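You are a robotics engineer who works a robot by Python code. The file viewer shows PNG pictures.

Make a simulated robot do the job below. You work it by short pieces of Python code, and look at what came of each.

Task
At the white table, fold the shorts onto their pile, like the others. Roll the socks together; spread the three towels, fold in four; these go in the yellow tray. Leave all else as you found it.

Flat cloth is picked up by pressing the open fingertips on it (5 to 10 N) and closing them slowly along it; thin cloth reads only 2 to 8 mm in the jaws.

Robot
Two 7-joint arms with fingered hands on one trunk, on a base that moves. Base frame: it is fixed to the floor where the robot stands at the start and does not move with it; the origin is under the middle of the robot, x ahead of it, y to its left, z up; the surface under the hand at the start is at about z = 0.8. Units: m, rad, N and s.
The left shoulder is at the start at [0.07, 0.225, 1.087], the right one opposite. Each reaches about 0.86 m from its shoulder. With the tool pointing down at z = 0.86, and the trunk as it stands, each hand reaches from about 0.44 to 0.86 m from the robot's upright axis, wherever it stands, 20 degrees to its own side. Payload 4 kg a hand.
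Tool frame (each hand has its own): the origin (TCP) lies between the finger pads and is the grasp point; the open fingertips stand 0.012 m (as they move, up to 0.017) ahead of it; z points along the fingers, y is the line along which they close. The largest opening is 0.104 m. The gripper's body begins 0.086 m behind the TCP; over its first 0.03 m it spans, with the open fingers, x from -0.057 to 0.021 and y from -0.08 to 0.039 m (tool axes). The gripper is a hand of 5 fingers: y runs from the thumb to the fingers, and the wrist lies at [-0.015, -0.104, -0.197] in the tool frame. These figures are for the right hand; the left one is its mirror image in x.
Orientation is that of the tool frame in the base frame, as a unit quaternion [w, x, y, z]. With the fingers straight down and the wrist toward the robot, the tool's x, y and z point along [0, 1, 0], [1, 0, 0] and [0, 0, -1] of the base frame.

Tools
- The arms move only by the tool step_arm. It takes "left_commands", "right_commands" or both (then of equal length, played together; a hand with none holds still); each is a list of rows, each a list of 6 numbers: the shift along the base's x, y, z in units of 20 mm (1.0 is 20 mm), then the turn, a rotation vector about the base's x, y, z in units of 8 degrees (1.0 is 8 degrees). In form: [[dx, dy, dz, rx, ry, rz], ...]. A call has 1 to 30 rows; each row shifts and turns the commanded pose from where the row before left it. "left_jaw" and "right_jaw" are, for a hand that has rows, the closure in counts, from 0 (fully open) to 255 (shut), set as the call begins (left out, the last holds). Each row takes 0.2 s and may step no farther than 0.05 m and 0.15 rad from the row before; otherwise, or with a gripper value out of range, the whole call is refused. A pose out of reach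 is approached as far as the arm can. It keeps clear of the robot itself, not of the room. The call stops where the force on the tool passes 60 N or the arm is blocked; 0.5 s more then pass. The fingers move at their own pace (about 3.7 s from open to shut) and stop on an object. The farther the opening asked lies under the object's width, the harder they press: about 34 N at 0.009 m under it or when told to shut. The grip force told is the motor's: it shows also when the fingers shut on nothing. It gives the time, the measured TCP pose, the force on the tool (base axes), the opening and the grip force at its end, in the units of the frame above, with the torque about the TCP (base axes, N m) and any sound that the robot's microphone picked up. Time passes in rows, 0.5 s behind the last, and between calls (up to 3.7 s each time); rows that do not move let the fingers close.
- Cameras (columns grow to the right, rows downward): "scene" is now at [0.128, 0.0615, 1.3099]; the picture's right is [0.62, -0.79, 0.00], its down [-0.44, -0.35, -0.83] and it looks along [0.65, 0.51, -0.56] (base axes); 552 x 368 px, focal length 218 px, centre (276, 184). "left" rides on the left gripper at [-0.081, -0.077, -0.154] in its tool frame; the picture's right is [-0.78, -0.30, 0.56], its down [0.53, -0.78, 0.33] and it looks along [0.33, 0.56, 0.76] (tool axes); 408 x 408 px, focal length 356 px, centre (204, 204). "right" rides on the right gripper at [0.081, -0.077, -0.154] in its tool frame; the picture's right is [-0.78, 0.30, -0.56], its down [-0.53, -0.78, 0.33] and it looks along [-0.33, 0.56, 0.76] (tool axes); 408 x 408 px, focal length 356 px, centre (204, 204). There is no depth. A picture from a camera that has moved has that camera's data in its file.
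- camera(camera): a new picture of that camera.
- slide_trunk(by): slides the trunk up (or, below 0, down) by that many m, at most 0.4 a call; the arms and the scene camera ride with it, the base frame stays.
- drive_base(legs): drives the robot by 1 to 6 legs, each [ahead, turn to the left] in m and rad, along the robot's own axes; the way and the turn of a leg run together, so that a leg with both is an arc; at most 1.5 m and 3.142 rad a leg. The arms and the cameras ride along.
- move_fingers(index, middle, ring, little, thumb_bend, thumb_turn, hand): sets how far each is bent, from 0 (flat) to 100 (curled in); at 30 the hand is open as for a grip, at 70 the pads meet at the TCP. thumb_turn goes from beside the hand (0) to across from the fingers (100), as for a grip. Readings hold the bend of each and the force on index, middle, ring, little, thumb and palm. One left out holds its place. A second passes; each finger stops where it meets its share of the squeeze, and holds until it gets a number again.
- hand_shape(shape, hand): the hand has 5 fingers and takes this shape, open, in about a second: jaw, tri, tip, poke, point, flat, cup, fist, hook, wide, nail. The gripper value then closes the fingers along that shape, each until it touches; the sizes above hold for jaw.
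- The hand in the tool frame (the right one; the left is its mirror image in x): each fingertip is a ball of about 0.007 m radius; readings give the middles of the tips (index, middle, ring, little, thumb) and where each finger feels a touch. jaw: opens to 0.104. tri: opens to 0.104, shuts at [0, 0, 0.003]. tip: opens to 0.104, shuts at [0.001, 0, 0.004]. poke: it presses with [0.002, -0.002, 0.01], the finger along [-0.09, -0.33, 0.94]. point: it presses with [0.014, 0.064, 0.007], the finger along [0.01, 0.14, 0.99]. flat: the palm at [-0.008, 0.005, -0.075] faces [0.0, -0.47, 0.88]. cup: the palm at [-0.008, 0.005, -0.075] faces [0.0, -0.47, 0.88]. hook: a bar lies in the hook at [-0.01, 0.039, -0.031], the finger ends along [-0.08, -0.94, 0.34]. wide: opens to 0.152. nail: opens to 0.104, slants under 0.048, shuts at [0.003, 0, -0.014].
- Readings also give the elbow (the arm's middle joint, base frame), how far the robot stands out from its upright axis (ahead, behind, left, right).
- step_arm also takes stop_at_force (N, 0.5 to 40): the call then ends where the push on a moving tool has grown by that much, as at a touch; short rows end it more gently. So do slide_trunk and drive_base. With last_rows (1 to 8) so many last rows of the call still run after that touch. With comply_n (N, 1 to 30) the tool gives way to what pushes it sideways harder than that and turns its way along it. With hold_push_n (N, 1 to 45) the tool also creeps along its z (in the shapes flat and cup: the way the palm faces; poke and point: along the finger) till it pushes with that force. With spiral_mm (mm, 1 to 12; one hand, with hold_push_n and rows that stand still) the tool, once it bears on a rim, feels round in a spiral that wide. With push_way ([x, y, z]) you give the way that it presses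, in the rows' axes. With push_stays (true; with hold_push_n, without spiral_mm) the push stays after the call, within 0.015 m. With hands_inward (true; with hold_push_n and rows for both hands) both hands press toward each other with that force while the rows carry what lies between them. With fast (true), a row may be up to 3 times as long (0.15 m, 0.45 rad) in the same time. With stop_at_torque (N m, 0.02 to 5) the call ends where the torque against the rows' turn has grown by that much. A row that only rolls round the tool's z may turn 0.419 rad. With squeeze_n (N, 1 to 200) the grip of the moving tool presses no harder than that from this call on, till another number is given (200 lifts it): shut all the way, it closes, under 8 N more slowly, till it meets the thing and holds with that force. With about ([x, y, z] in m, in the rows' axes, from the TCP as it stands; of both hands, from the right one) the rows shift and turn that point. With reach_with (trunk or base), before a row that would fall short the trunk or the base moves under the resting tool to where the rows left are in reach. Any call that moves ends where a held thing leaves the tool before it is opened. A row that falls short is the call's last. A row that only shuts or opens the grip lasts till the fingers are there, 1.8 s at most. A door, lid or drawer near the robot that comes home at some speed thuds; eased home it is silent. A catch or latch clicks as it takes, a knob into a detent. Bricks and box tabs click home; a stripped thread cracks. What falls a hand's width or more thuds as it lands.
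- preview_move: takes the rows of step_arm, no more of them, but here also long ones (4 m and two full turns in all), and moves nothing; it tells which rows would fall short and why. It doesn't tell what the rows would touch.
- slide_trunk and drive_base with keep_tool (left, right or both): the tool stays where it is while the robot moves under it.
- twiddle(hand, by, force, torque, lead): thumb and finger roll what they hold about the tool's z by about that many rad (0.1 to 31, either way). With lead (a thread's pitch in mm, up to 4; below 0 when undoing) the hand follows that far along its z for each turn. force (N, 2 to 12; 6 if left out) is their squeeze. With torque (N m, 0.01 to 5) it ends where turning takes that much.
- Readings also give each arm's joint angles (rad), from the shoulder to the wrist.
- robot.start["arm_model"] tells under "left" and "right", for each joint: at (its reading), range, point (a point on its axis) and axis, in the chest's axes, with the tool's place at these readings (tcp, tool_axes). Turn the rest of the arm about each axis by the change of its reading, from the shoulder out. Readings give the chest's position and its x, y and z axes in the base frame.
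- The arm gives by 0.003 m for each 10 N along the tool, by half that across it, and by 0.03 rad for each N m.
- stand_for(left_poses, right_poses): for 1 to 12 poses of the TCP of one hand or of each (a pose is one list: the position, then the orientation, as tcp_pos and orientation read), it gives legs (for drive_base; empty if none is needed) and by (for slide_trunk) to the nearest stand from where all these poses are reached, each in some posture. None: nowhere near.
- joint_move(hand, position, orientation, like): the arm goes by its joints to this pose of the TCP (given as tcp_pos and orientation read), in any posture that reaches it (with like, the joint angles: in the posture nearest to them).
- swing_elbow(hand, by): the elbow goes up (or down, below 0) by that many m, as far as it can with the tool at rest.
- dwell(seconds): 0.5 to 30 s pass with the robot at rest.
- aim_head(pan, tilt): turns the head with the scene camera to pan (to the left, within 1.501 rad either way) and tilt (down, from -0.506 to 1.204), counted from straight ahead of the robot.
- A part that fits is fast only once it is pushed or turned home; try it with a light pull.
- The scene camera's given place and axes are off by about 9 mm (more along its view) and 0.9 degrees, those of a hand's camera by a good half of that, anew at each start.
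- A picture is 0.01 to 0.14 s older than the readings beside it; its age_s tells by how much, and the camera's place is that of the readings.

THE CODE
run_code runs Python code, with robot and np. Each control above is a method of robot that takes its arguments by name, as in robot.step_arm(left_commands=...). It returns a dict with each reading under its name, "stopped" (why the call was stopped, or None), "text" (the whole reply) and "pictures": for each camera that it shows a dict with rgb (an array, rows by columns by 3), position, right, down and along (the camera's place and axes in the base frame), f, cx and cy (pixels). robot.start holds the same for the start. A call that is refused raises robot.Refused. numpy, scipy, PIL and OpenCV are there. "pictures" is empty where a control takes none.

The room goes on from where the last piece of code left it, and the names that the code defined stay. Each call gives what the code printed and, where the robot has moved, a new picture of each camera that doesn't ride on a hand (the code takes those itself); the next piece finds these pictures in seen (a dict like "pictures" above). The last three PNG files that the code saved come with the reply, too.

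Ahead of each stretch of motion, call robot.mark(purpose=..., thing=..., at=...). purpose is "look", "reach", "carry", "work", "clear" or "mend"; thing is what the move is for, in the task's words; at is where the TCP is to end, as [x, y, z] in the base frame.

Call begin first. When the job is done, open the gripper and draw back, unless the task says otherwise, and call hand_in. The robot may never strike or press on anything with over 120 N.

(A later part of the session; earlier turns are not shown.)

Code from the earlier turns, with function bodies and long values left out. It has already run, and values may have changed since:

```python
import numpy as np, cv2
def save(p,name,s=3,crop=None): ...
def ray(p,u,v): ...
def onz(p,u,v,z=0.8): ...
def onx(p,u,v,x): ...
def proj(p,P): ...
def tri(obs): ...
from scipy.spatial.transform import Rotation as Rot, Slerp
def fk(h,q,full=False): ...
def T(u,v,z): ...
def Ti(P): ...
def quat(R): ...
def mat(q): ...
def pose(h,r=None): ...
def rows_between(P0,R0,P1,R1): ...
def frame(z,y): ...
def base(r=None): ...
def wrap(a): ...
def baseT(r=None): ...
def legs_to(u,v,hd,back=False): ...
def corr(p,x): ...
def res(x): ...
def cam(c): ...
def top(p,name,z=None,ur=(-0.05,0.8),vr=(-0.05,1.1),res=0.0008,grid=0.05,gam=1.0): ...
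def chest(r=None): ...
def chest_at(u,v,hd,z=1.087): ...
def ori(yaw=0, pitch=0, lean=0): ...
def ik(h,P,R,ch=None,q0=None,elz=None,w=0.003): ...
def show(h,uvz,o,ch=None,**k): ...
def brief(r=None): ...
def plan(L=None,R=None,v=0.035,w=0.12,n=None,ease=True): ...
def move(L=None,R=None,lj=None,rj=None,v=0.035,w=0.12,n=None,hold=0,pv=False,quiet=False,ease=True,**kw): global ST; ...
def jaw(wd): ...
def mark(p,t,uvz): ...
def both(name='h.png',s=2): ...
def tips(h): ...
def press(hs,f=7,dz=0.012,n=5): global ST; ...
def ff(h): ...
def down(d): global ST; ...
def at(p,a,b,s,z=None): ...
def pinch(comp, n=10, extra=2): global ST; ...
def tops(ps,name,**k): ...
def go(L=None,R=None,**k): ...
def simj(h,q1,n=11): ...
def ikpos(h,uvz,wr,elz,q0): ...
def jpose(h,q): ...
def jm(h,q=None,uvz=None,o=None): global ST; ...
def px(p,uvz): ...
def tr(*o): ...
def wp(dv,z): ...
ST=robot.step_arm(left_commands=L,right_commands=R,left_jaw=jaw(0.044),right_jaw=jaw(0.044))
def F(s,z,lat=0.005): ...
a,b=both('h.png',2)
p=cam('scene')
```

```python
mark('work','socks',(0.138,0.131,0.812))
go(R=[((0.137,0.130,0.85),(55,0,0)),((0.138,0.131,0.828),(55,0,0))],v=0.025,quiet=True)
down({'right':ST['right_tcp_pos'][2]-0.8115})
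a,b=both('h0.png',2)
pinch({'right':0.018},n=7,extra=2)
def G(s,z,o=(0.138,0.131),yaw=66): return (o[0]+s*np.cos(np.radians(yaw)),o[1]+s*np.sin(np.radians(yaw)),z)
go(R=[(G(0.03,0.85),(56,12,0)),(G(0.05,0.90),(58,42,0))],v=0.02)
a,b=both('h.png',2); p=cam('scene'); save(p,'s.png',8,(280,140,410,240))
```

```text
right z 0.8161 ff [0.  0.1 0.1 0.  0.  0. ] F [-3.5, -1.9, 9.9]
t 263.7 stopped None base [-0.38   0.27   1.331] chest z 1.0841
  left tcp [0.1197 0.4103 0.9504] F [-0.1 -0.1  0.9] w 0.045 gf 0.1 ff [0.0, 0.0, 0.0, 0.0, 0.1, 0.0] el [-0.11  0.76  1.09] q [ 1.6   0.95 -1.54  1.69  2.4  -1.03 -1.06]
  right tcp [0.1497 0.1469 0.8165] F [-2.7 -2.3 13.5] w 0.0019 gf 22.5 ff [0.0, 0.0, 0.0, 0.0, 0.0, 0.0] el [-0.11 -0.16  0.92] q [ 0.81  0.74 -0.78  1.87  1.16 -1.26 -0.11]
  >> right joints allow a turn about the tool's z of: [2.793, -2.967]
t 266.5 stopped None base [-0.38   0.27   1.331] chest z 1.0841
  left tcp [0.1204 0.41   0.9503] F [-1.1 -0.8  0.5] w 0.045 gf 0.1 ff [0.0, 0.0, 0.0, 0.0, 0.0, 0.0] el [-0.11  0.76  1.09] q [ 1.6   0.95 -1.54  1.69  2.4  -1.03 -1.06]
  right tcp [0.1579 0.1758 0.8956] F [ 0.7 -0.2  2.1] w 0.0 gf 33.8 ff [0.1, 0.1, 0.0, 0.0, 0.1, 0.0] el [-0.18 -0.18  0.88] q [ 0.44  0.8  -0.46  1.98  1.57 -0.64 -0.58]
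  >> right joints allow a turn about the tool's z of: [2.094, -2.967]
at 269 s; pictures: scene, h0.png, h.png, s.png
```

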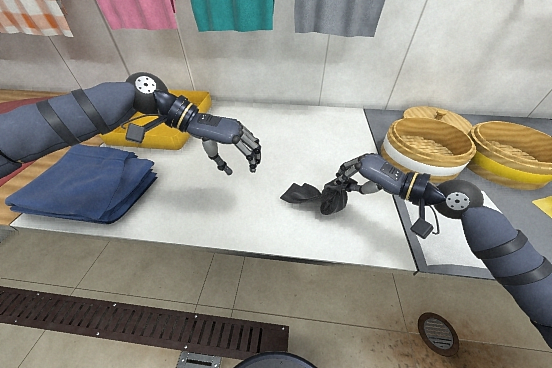

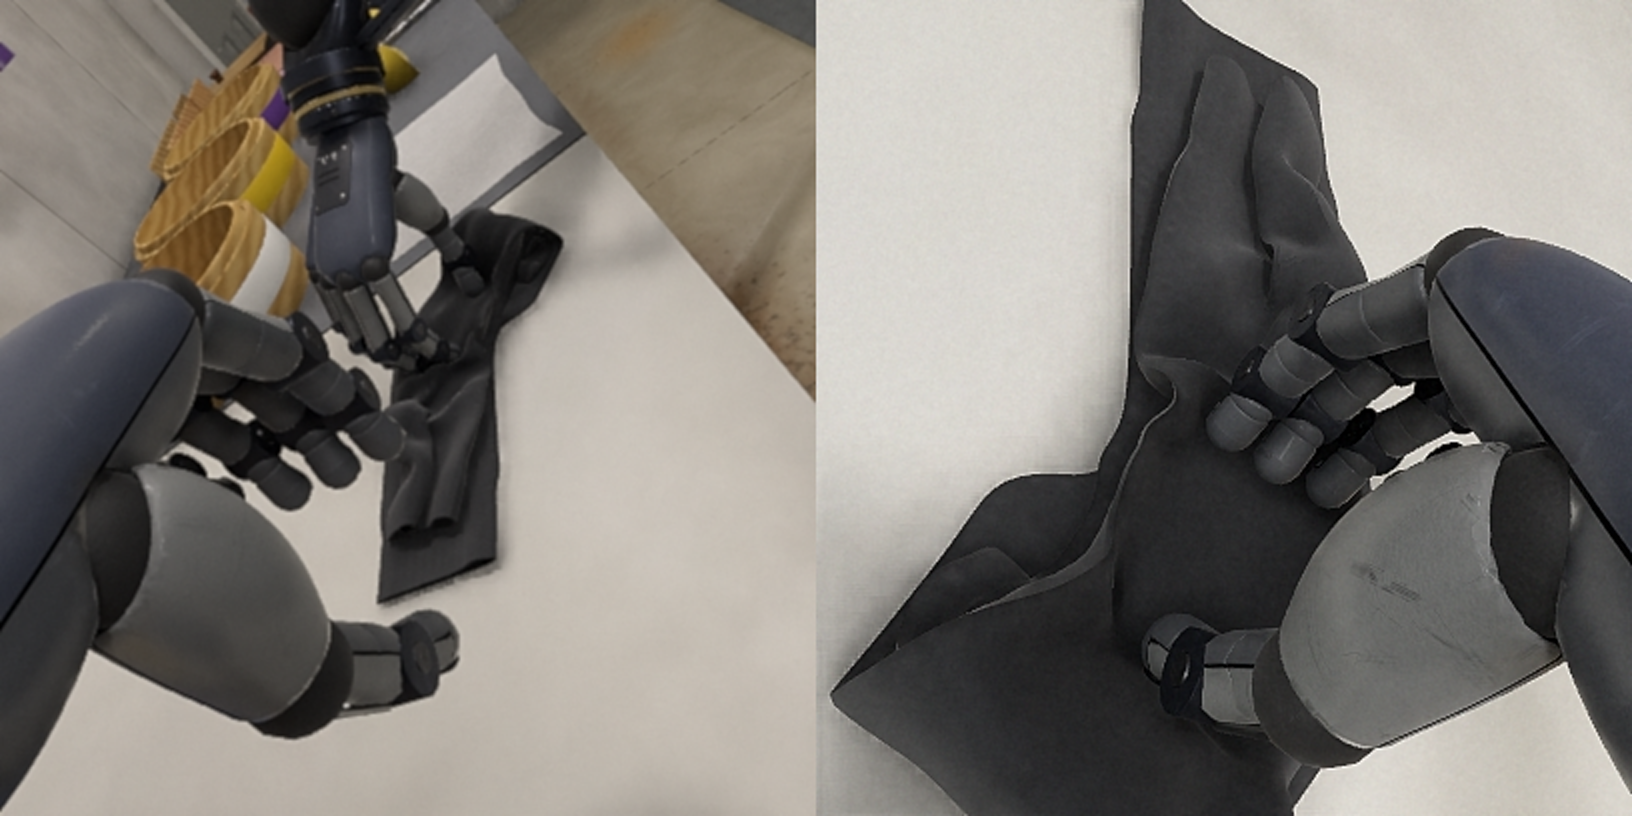

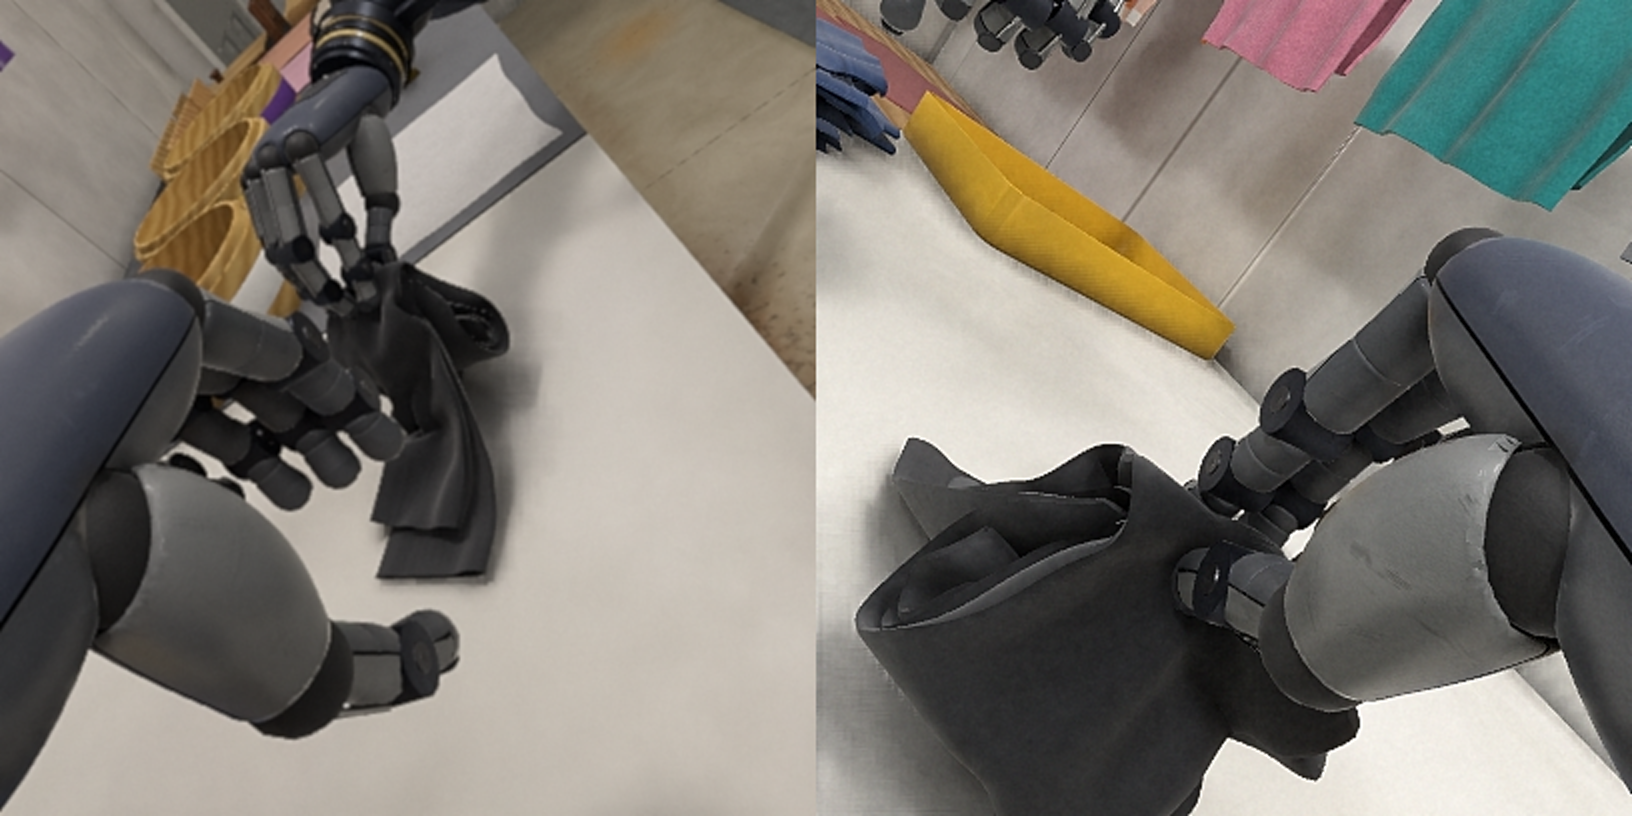

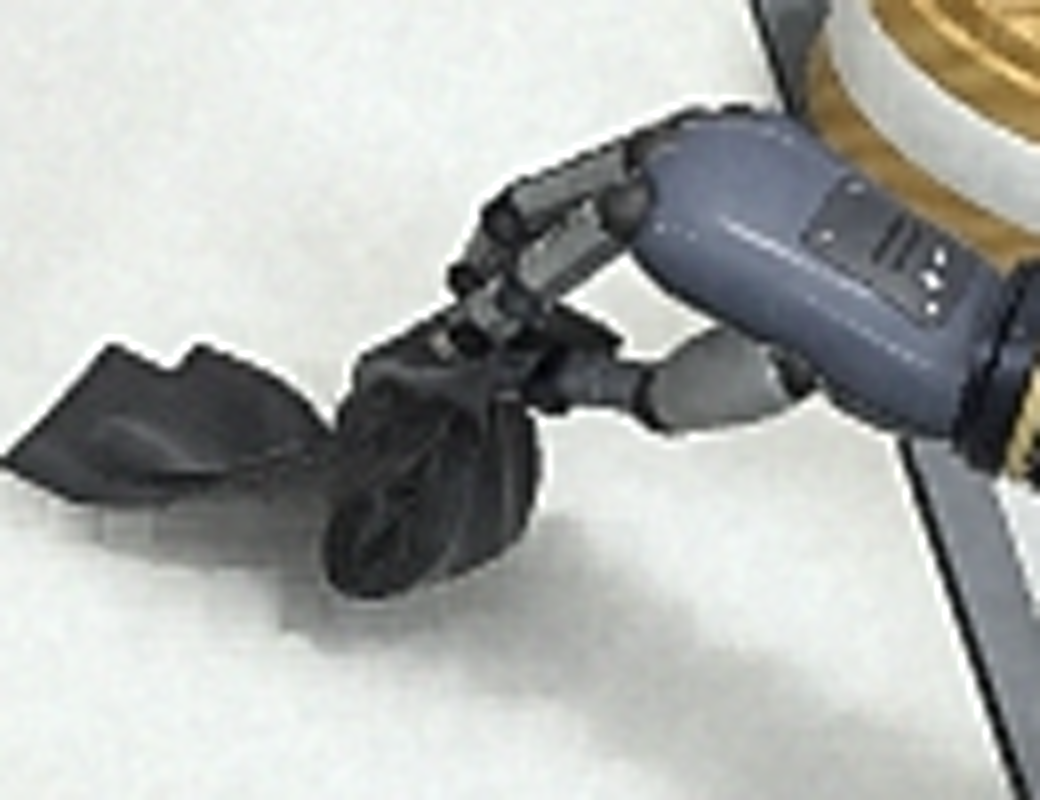

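```python
mark('work','socks',G(-0.04,0.833))
go(R=[(G(0.036,0.882),(58,46,0)),(G(0.002,0.869),(59,48,0)),(G(-0.025,0.851),(60,49,0)),(G(-0.04,0.833),(60,49,0))],v=0.014)
a,b=both('h0.png',2)
go(R=[(G(-0.042,0.838),None)],rj=jaw(0.03),n=4,quiet=True)
mark('reach','socks',G(0.03,0.89))
go(R=[(G(-0.062,0.852),(60,46,0)),(G(-0.048,0.888),(62,30,0)),(G(0.025,0.893),(68,0,0))],rj=jaw(0.045),v=0.025)
a,b=both('h.png',2); p=cam('scene')
tops([p,a,b],'t.png',z=0.815,ur=(-0.02,0.3),vr=(-0.02,0.38),res=0.0007,gam=0.6)
```

```text
t 271.5 stopped None base [-0.38   0.27   1.331] chest z 1.0843
  left tcp [0.1204 0.4101 0.9502] F [-1.  -0.8  0.6] w 0.045 gf 0.0 ff [0.1, 0.0, 0.0, 0.0, 0.0, 0.1] el [-0.11  0.76  1.09] q [ 1.6   0.95 -1.54  1.69  2.4  -1.03 -1.06]
  right tcp [0.1217 0.0947 0.8329] F [0.6 1.8 2. ] w 0.0 gf 34.3 ff [0.0, 0.1, 0.0, 0.1, 0.0, 0.0] el [-0.27 -0.18  0.84] q [ 0.02  0.76 -0.09  1.87  2.07 -0.78 -1.25]
  >> right joints allow a turn about the tool's z of: [0.524, -2.618]
t 275.6 stopped None base [-0.38   0.27   1.331] chest z 1.0843
  left tcp [0.1204 0.41   0.9503] F [-1.6 -0.   0.5] w 0.045 gf 0.1 ff [0.0, 0.0, 0.1, 0.0, 0.0, 0.0] el [-0.11  0.76  1.09] q [ 1.6   0.95 -1.54  1.69  2.4  -1.03 -1.06]
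  right tcp [0.1483 0.1548 0.8934] F [-1.7 -1.9  3.3] w 0.044 gf 0.0 ff [0.0, 0.0, 0.0, 0.0, 0.1, 0.0] el [-0.07 -0.15  0.96] q [ 1.01  0.71 -0.78  1.81  1.42 -1.41 -0.29]
  >> right joints allow a turn about the tool's z of: [3.491, -2.793]
at 276 s; pictures: scene, h0.png, h.png, t.png
```

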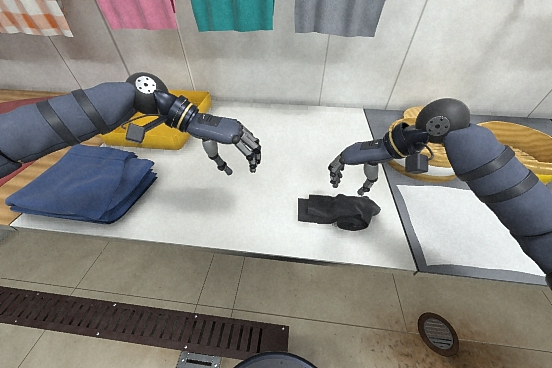

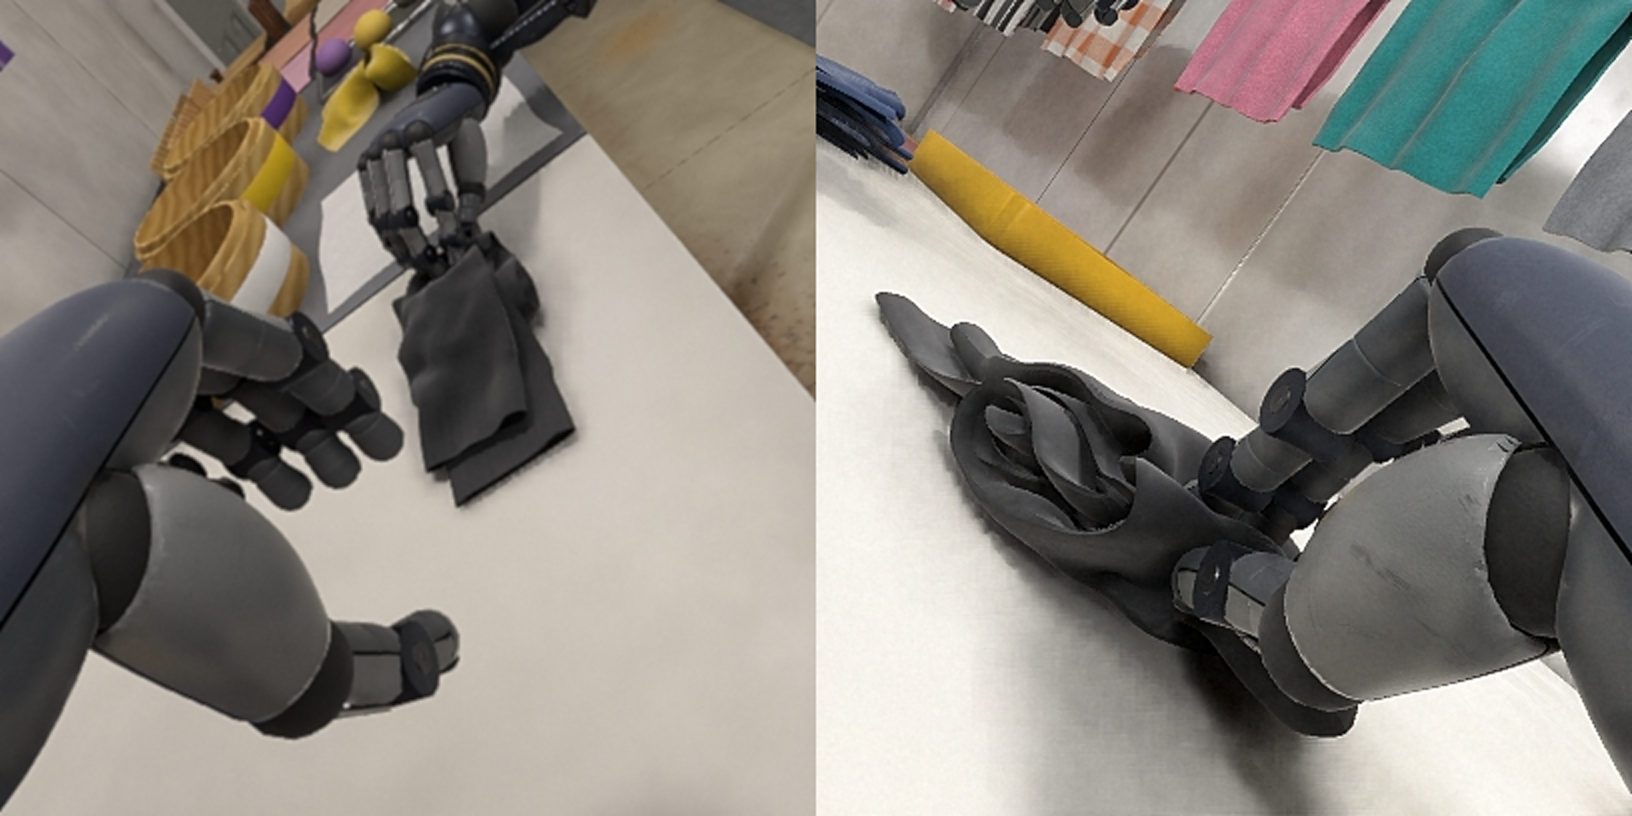

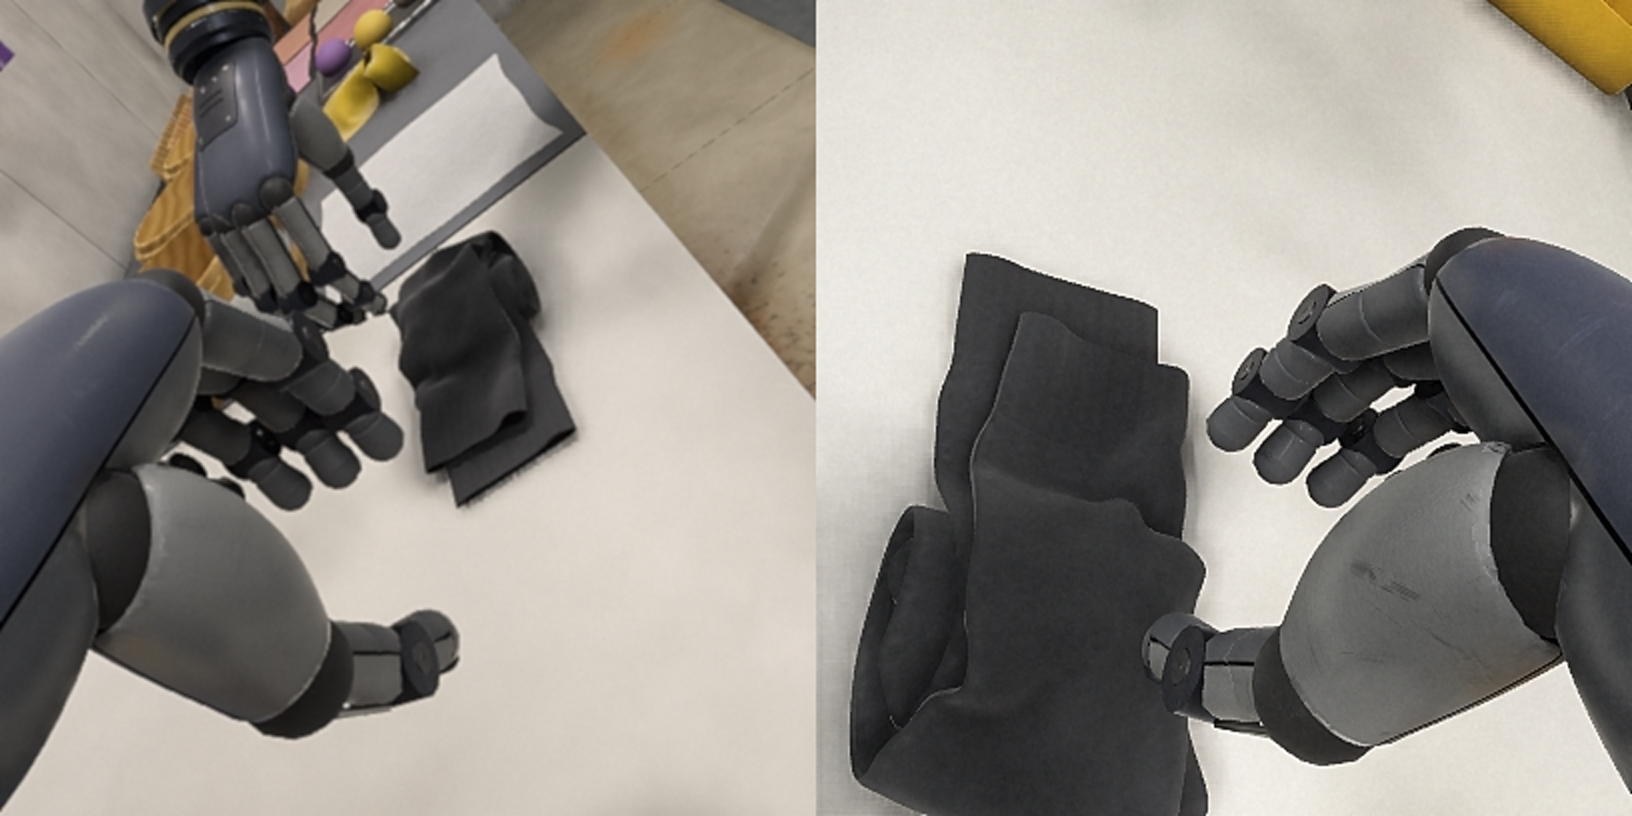

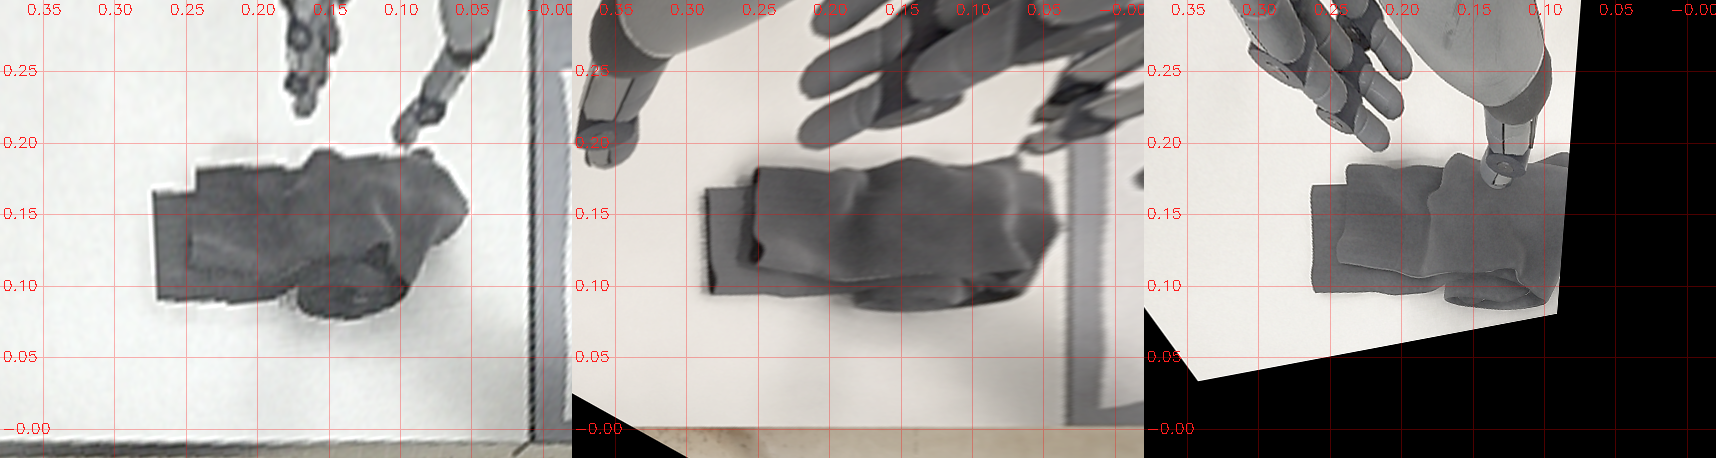

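```python
mark('reach','socks',(0.128,0.17,0.812))
go(L=[((0.125,0.29,0.92),(-90,8,0)),((0.128,0.18,0.875),(-90,0,0)),((0.128,0.17,0.832),(-90,0,0))],
   R=[((0.14,0.06,0.95),(45,10,0)),((0.12,-0.01,0.975),(25,18,0)),((0.11,-0.03,0.98),(18,20,0))],v=0.035,quiet=True)
down({'left':ST['left_tcp_pos'][2]-0.8115})
a,b=both('h0.png',2); brief()
```

```text
left z 0.8223 ff [0.  0.  0.1 0.  0.  0. ] F [-1.4, -0.3, 17.4]
t 278.8 stopped None base [-0.38   0.27   1.331] chest z 1.085
  left tcp [0.1278 0.1679 0.8223] F [-1.3 -0.5 17.4] w 0.044 gf 0.3 ff [0.0, 0.0, 0.1, 0.0, 0.0, 0.0] el [0.01 0.55 1.09] q [ 1.62  0.18 -1.85  1.41  2.01 -0.71 -0.58]
  right tcp [ 0.108  -0.0299  0.9808] F [-0.3  0.5  1.4] w 0.044 gf 0.0 ff [0.0, 0.0, 0.0, 0.0, 0.0, 0.1] el [-0.29 -0.28  1.12] q [ 0.54  1.67 -0.42  2.3   1.19 -0.72  0.63]
  >> left joints allow a turn about the tool's z of: [1.222, -0.349]
at 279 s; pictures: scene, h0.png
```

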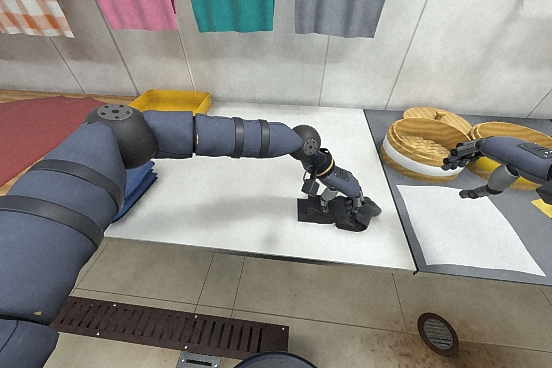

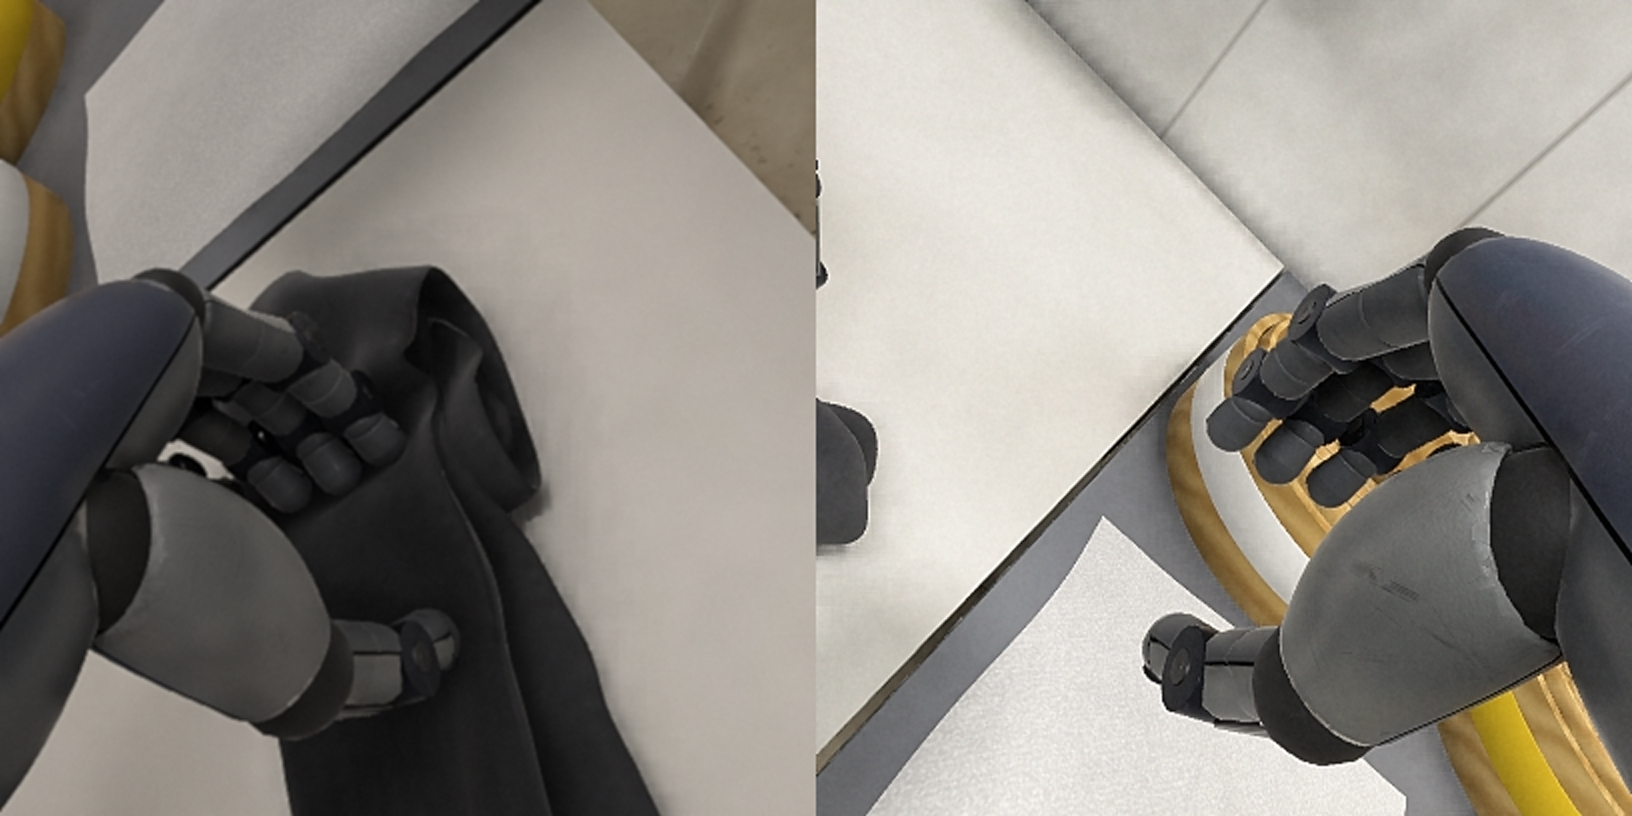

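```python
mark('work','socks',(0.128,0.152,0.815))
Rn=pose('left')[1]; rv=Rot.from_matrix(ori(-90,8,0)@ori(-90,0,0).T).as_rotvec()/np.radians(8)
ST=robot.step_arm(left_commands=[[0,0,0]+list(rv/2)]*2); brief(); print(tips('left').round(4))
pinch({'left':0.016},n=7,extra=3)
a,b=both('h0.png',2)
```

```text
t 279.8 stopped None base [-0.38   0.27   1.331] chest z 1.0846
  left tcp [0.1277 0.1695 0.8198] F [-2.   3.1 14.3] w 0.045 gf 0.2 ff [0.1, 0.0, 0.0, 0.0, 0.0, 0.0] el [0.01 0.57 1.07] q [ 1.53  0.27 -1.78  1.46  2.03 -0.64 -0.68]
  right tcp [ 0.1085 -0.0299  0.9807] F [-2.4 -0.7  2.2] w 0.044 gf 0.1 ff [0.0, 0.0, 0.0, 0.1, 0.1, 0.1] el [-0.29 -0.28  1.11] q [ 0.54  1.67 -0.42  2.3   1.2  -0.72  0.63]
  >> left joints allow a turn about the tool's z of: [1.571, -0.175]
[[0.1218 0.1383 0.8208]
 [0.1388 0.1396 0.8207]
 [0.1545 0.1403 0.8241]
 [0.1688 0.1399 0.8366]
 [0.1272 0.1985 0.8117]]
t 282.4 stopped None base [-0.38   0.27   1.331] chest z 1.0846
  left tcp [0.1293 0.1524 0.8203] F [ 0.3  0.8 15.7] w 0.0112 gf 34.2 ff [0.0, 0.0, 0.0, 0.0, 0.1, 0.0] el [0.01 0.56 1.07] q [ 1.52  0.22 -1.77  1.42  2.02 -0.64 -0.66]
  right tcp [ 0.1085 -0.0304  0.9804] F [-1.9 -0.7  2.5] w 0.044 gf 0.1 ff [0.1, 0.0, 0.1, 0.0, 0.1, 0.1] el [-0.29 -0.28  1.12] q [ 0.54  1.67 -0.42  2.3   1.2  -0.72  0.63]
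  >> left joints allow a turn about the tool's z of: [1.396, -0.175]
at 283 s; pictures: scene, h0.png
```

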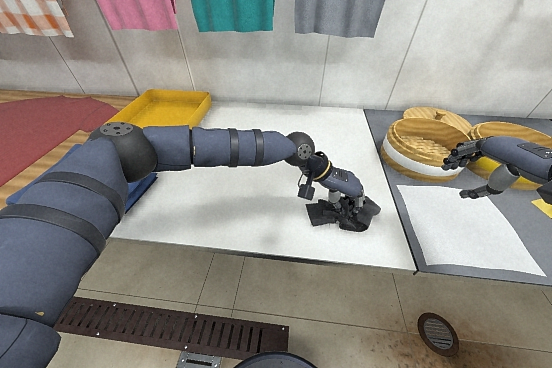

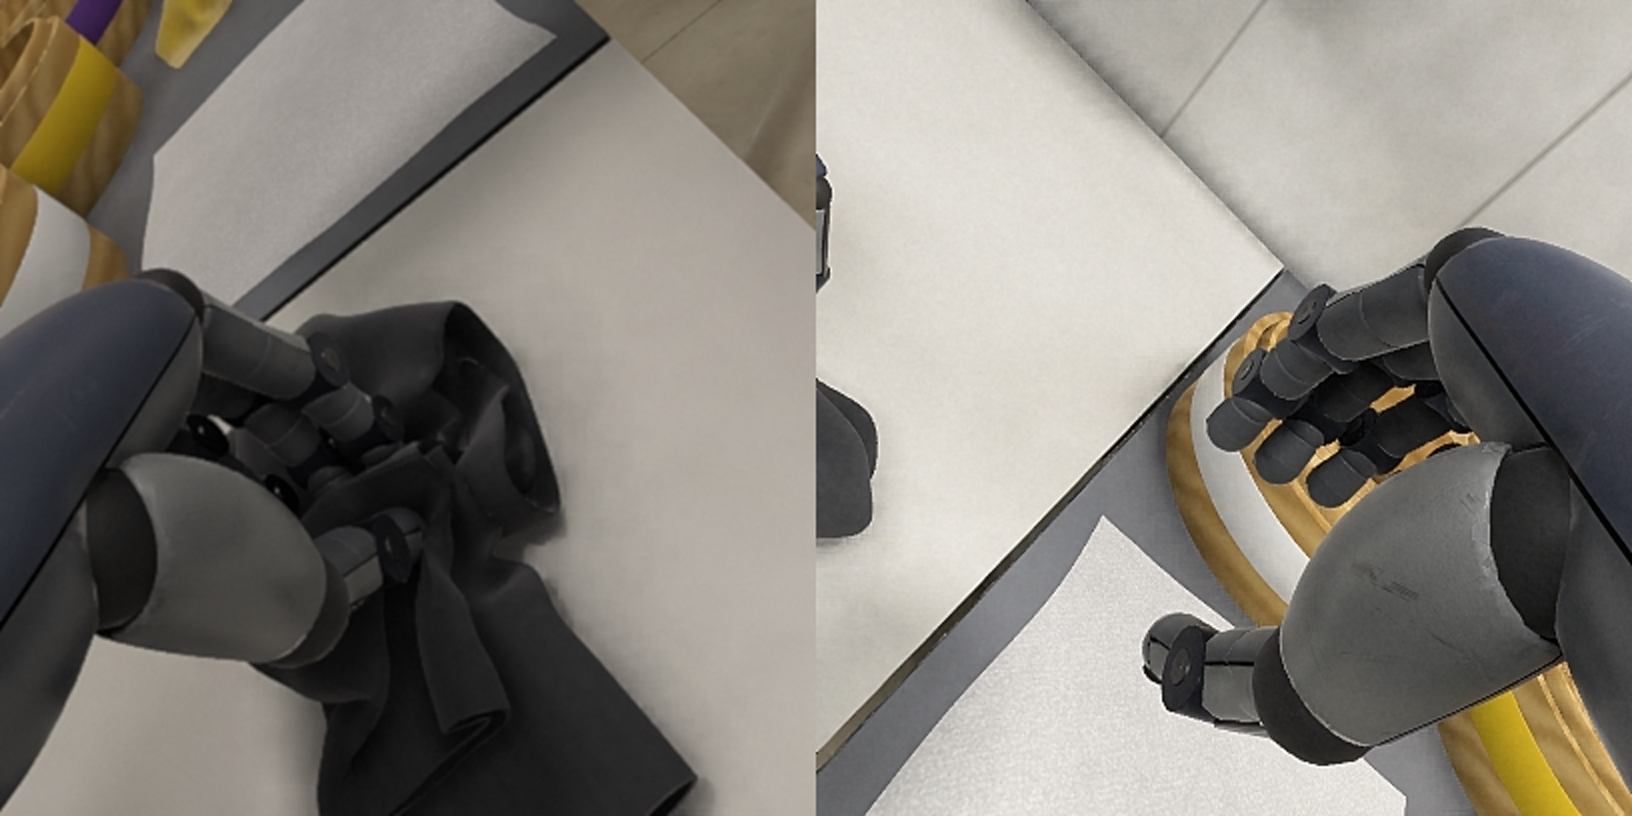

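```python
mark('carry','socks',(0.16,0.27,0.95))
go(L=[((0.131,0.165,0.88),(-88,12,0)),((0.15,0.24,0.955),(-72,18,0))],v=0.022)
a,b=both('h.png',2); p=cam('scene'); save(p,'s.png',6,(220,100,400,240))
```

```text
t 286.2 stopped None base [-0.38   0.27   1.331] chest z 1.0836
  left tcp [0.1491 0.2419 0.9463] F [-0.9 -0.8  0.4] w 0.0099 gf 33.6 ff [0.0, 0.0, 0.0, 0.1, 0.0, 0.0] el [-0.04  0.67  1.14] q [ 1.8   0.56 -1.81  1.74  2.   -0.5  -0.3 ]
  right tcp [ 0.1097 -0.0306  0.9798] F [-1.4 -1.1  3.2] w 0.044 gf 0.0 ff [0.0, 0.0, 0.0, 0.0, 0.1, 0.1] el [-0.29 -0.28  1.11] q [ 0.54  1.67 -0.42  2.3   1.2  -0.72  0.63]
  >> left joints allow a turn about the tool's z of: [2.793, -0.175]
at 288 s; pictures: scene, h.png, s.png
```

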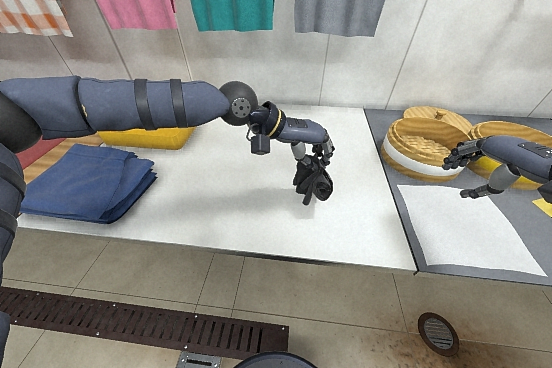

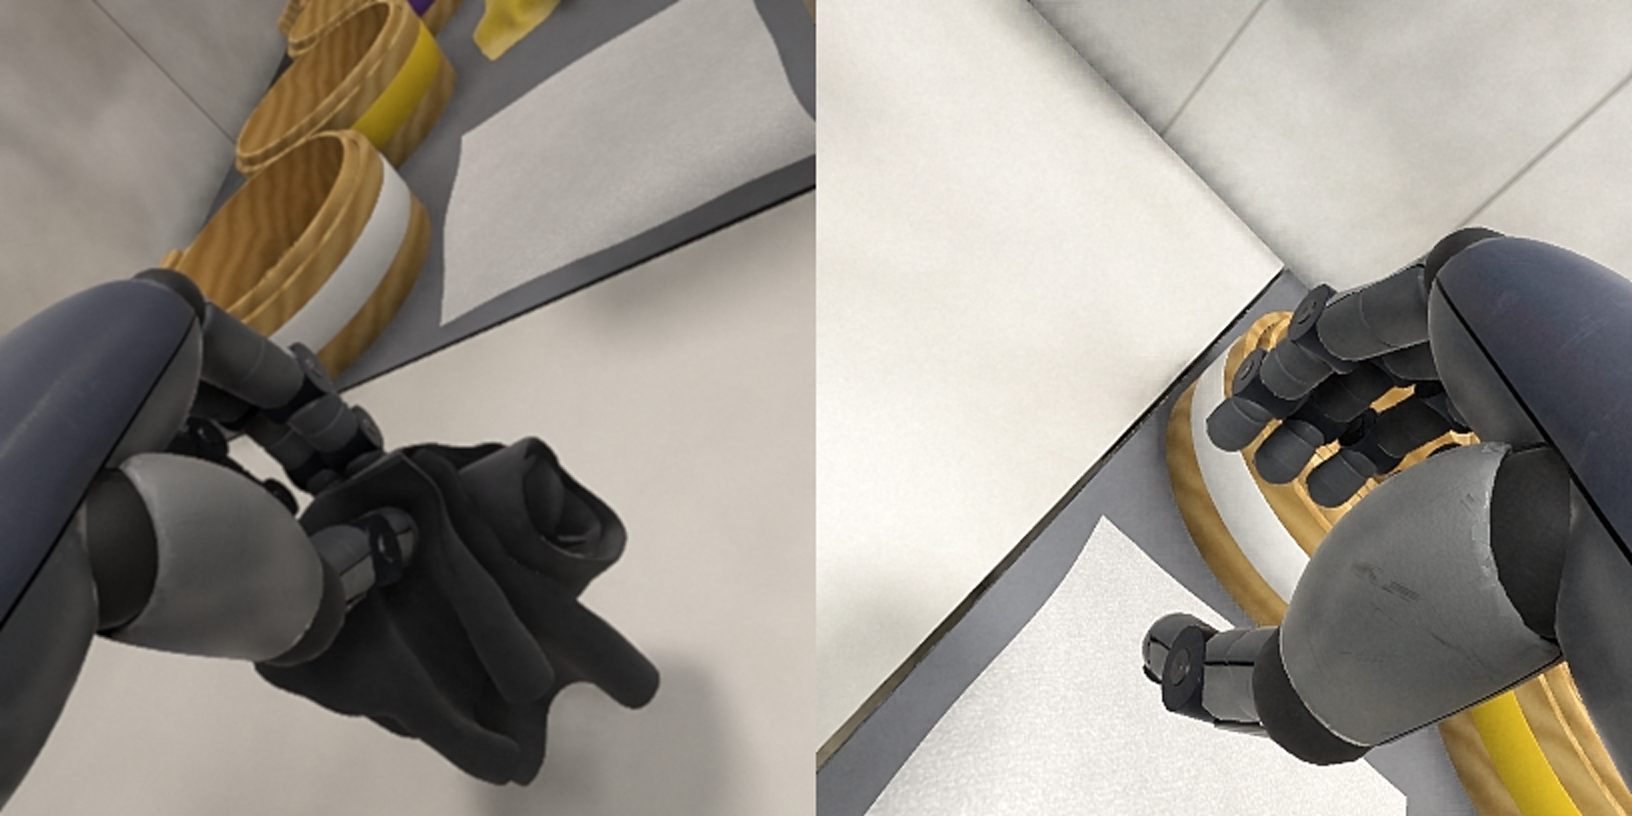

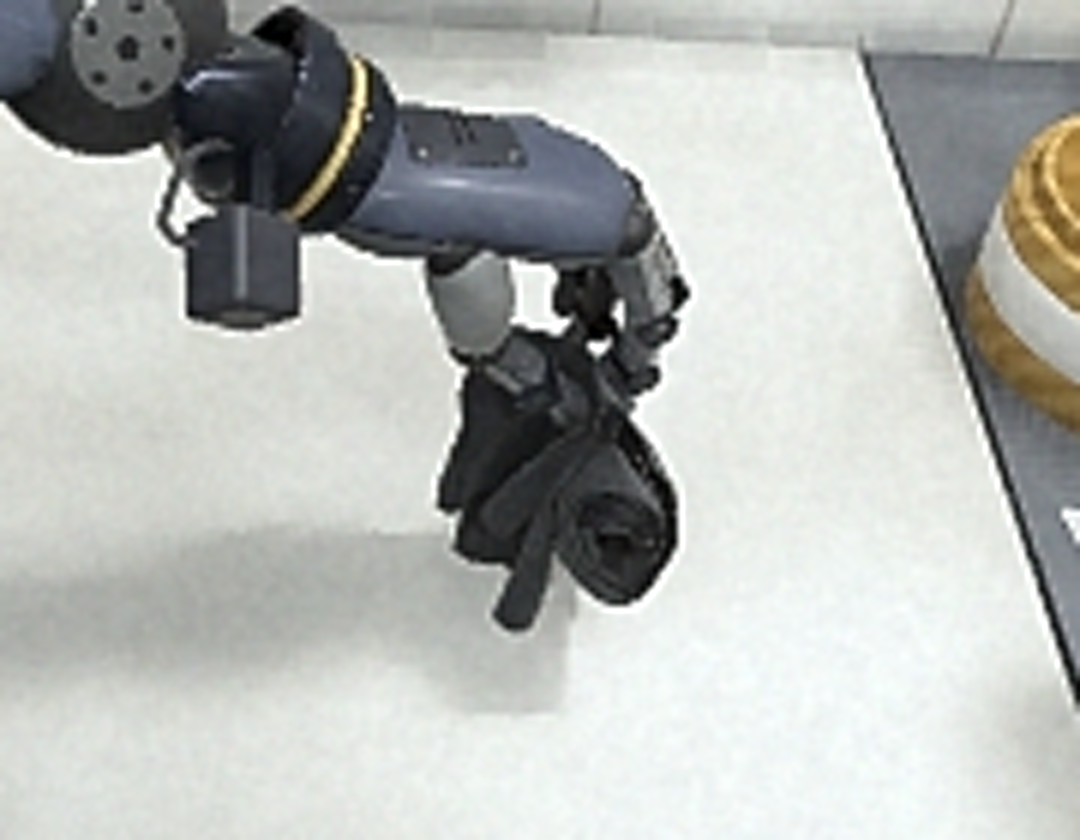

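```python
mark('carry','socks',(0.34,0.245,0.946))
ST=robot.drive_base(legs=[[0.19,-0.02]]); brief()
p=cam('scene'); save(p,'s.png',2); top(p,'t.png',z=0.858,ur=(0.2,0.8),vr=(0.55,1.1),res=0.0008)
q0=ST['left_joint angles']
for uvz,o in [((0.42,0.5,0.99),(-35,22,0)),((0.5,0.83,0.98),(12,35,0)),((0.46,0.82,0.89),(12,40,0)),((0.41,0.81,0.85),(12,22,0))]:
    show('left',uvz,o,q0=q0,elz=1.08)
```

```text
t 290.6 stopped None base [-0.189  0.276  0.471] chest z 1.0848
  left tcp [0.337  0.2328 0.9475] F [-0.4 -0.3  0.9] w 0.0099 gf 34.2 ff [0.0, 0.0, 0.0, 0.0, 0.0, 0.0] el [0.16 0.67 1.14] q [ 1.79  0.6  -1.8   1.76  2.01 -0.51 -0.33]
  right tcp [ 0.2922 -0.0389  0.9806] F [0.3 1.5 1.9] w 0.044 gf 0.0 ff [0.1, 0.1, 0.0, 0.0, 0.0, 0.0] el [-0.1  -0.28  1.1 ] q [ 0.55  1.62 -0.38  2.31  1.18 -0.79  0.64]
left (0.42, 0.5, 0.99) (-35, 22, 0) q [ 1.53  1.14 -1.39  1.8   1.54 -0.69  0.07] err 0.000 elb [0.03 0.78 1.09] wr [0.29 0.61 1.13]
left (0.5, 0.83, 0.98) (12, 35, 0) q [ 1.52  1.28 -1.53  1.33  0.88 -0.39  0.73] err 0.000 elb [-0.01  0.8   1.09] wr [0.3  0.8  1.08]
left (0.46, 0.82, 0.89) (12, 40, 0) q [ 1.41  1.37 -1.74  1.5  -0.25 -0.34  1.92] err 0.000 elb [-0.04  0.81  1.07] wr [0.25 0.79 0.97]
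left (0.41, 0.81, 0.85) (12, 22, 0) q [ 1.53  1.43 -1.82  1.58  0.72 -0.41  1.  ] err 0.000 elb [-0.06  0.81  1.08] wr [0.24 0.79 0.99]
at 291 s; pictures: scene, s.png, t.png
```

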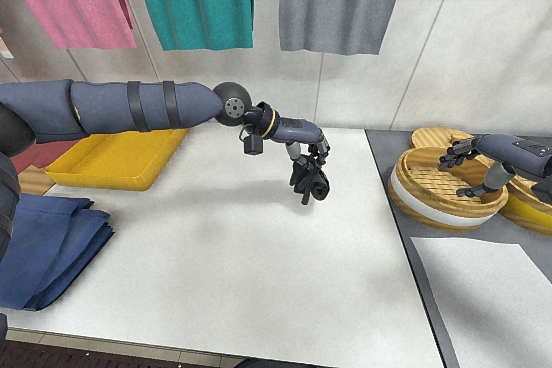

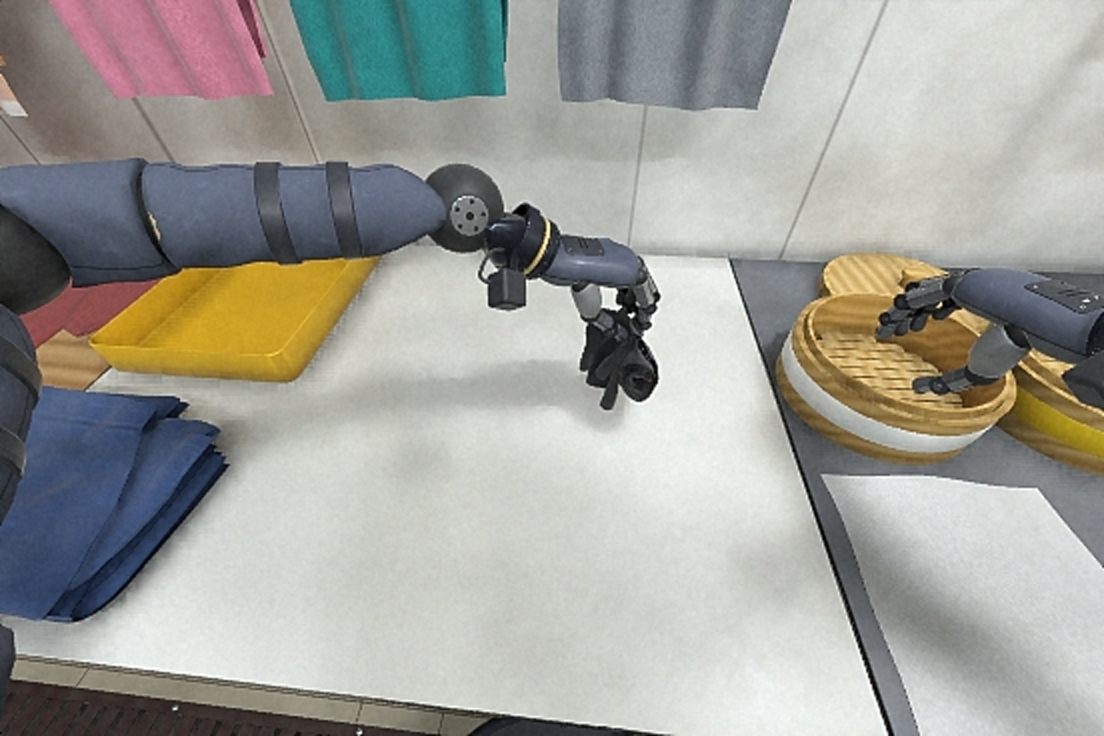

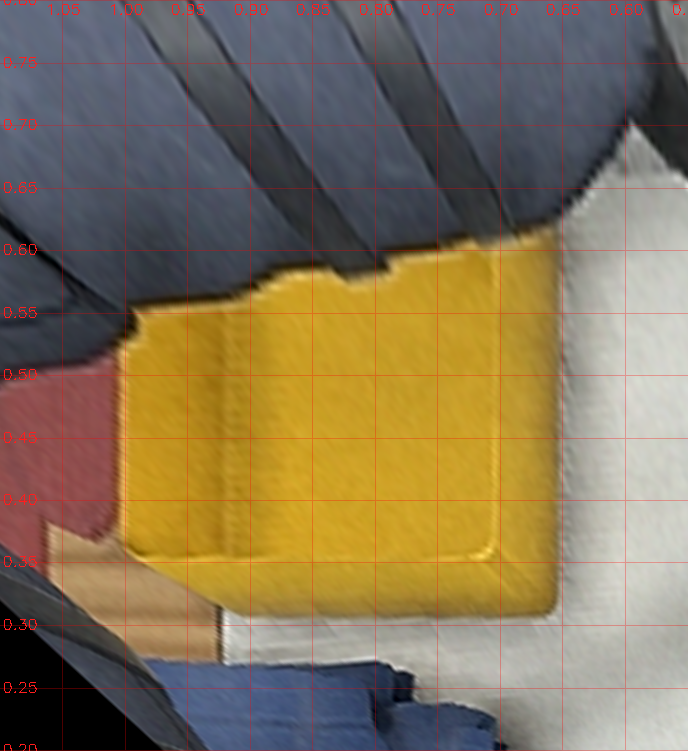

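```python
mark('carry','socks',(0.505,0.845,0.925))
go(L=[((0.42,0.52,0.985),(-38,24,0)),((0.49,0.78,0.985),(0,32,0)),((0.508,0.845,0.93),(5,38,0))],v=0.04)
a,b=both('h.png',2); p=cam('scene'); save(p,'s.png',6,(20,80,220,220))
```

```text
t 296.5 stopped None base [-0.189  0.276  0.471] chest z 1.0847
  left tcp [0.5085 0.8453 0.9288] F [-1.  -0.6  0.6] w 0.0096 gf 34.5 ff [0.0, 0.1, 0.0, 0.0, 0.0, 0.0] el [0.   0.81 1.08] q [ 1.59  1.24 -1.84  1.18  1.08 -0.03  0.6 ]
  right tcp [ 0.293  -0.0395  0.9807] F [-0.1  0.4  1.5] w 0.044 gf 0.0 ff [0.0, 0.1, 0.0, 0.0, 0.0, 0.0] el [-0.11 -0.28  1.1 ] q [ 0.55  1.62 -0.38  2.31  1.18 -0.78  0.63]
  >> left joints allow a turn about the tool's z of: [0.0, 0.0]
at 298 s; pictures: scene, h.png, s.png
```

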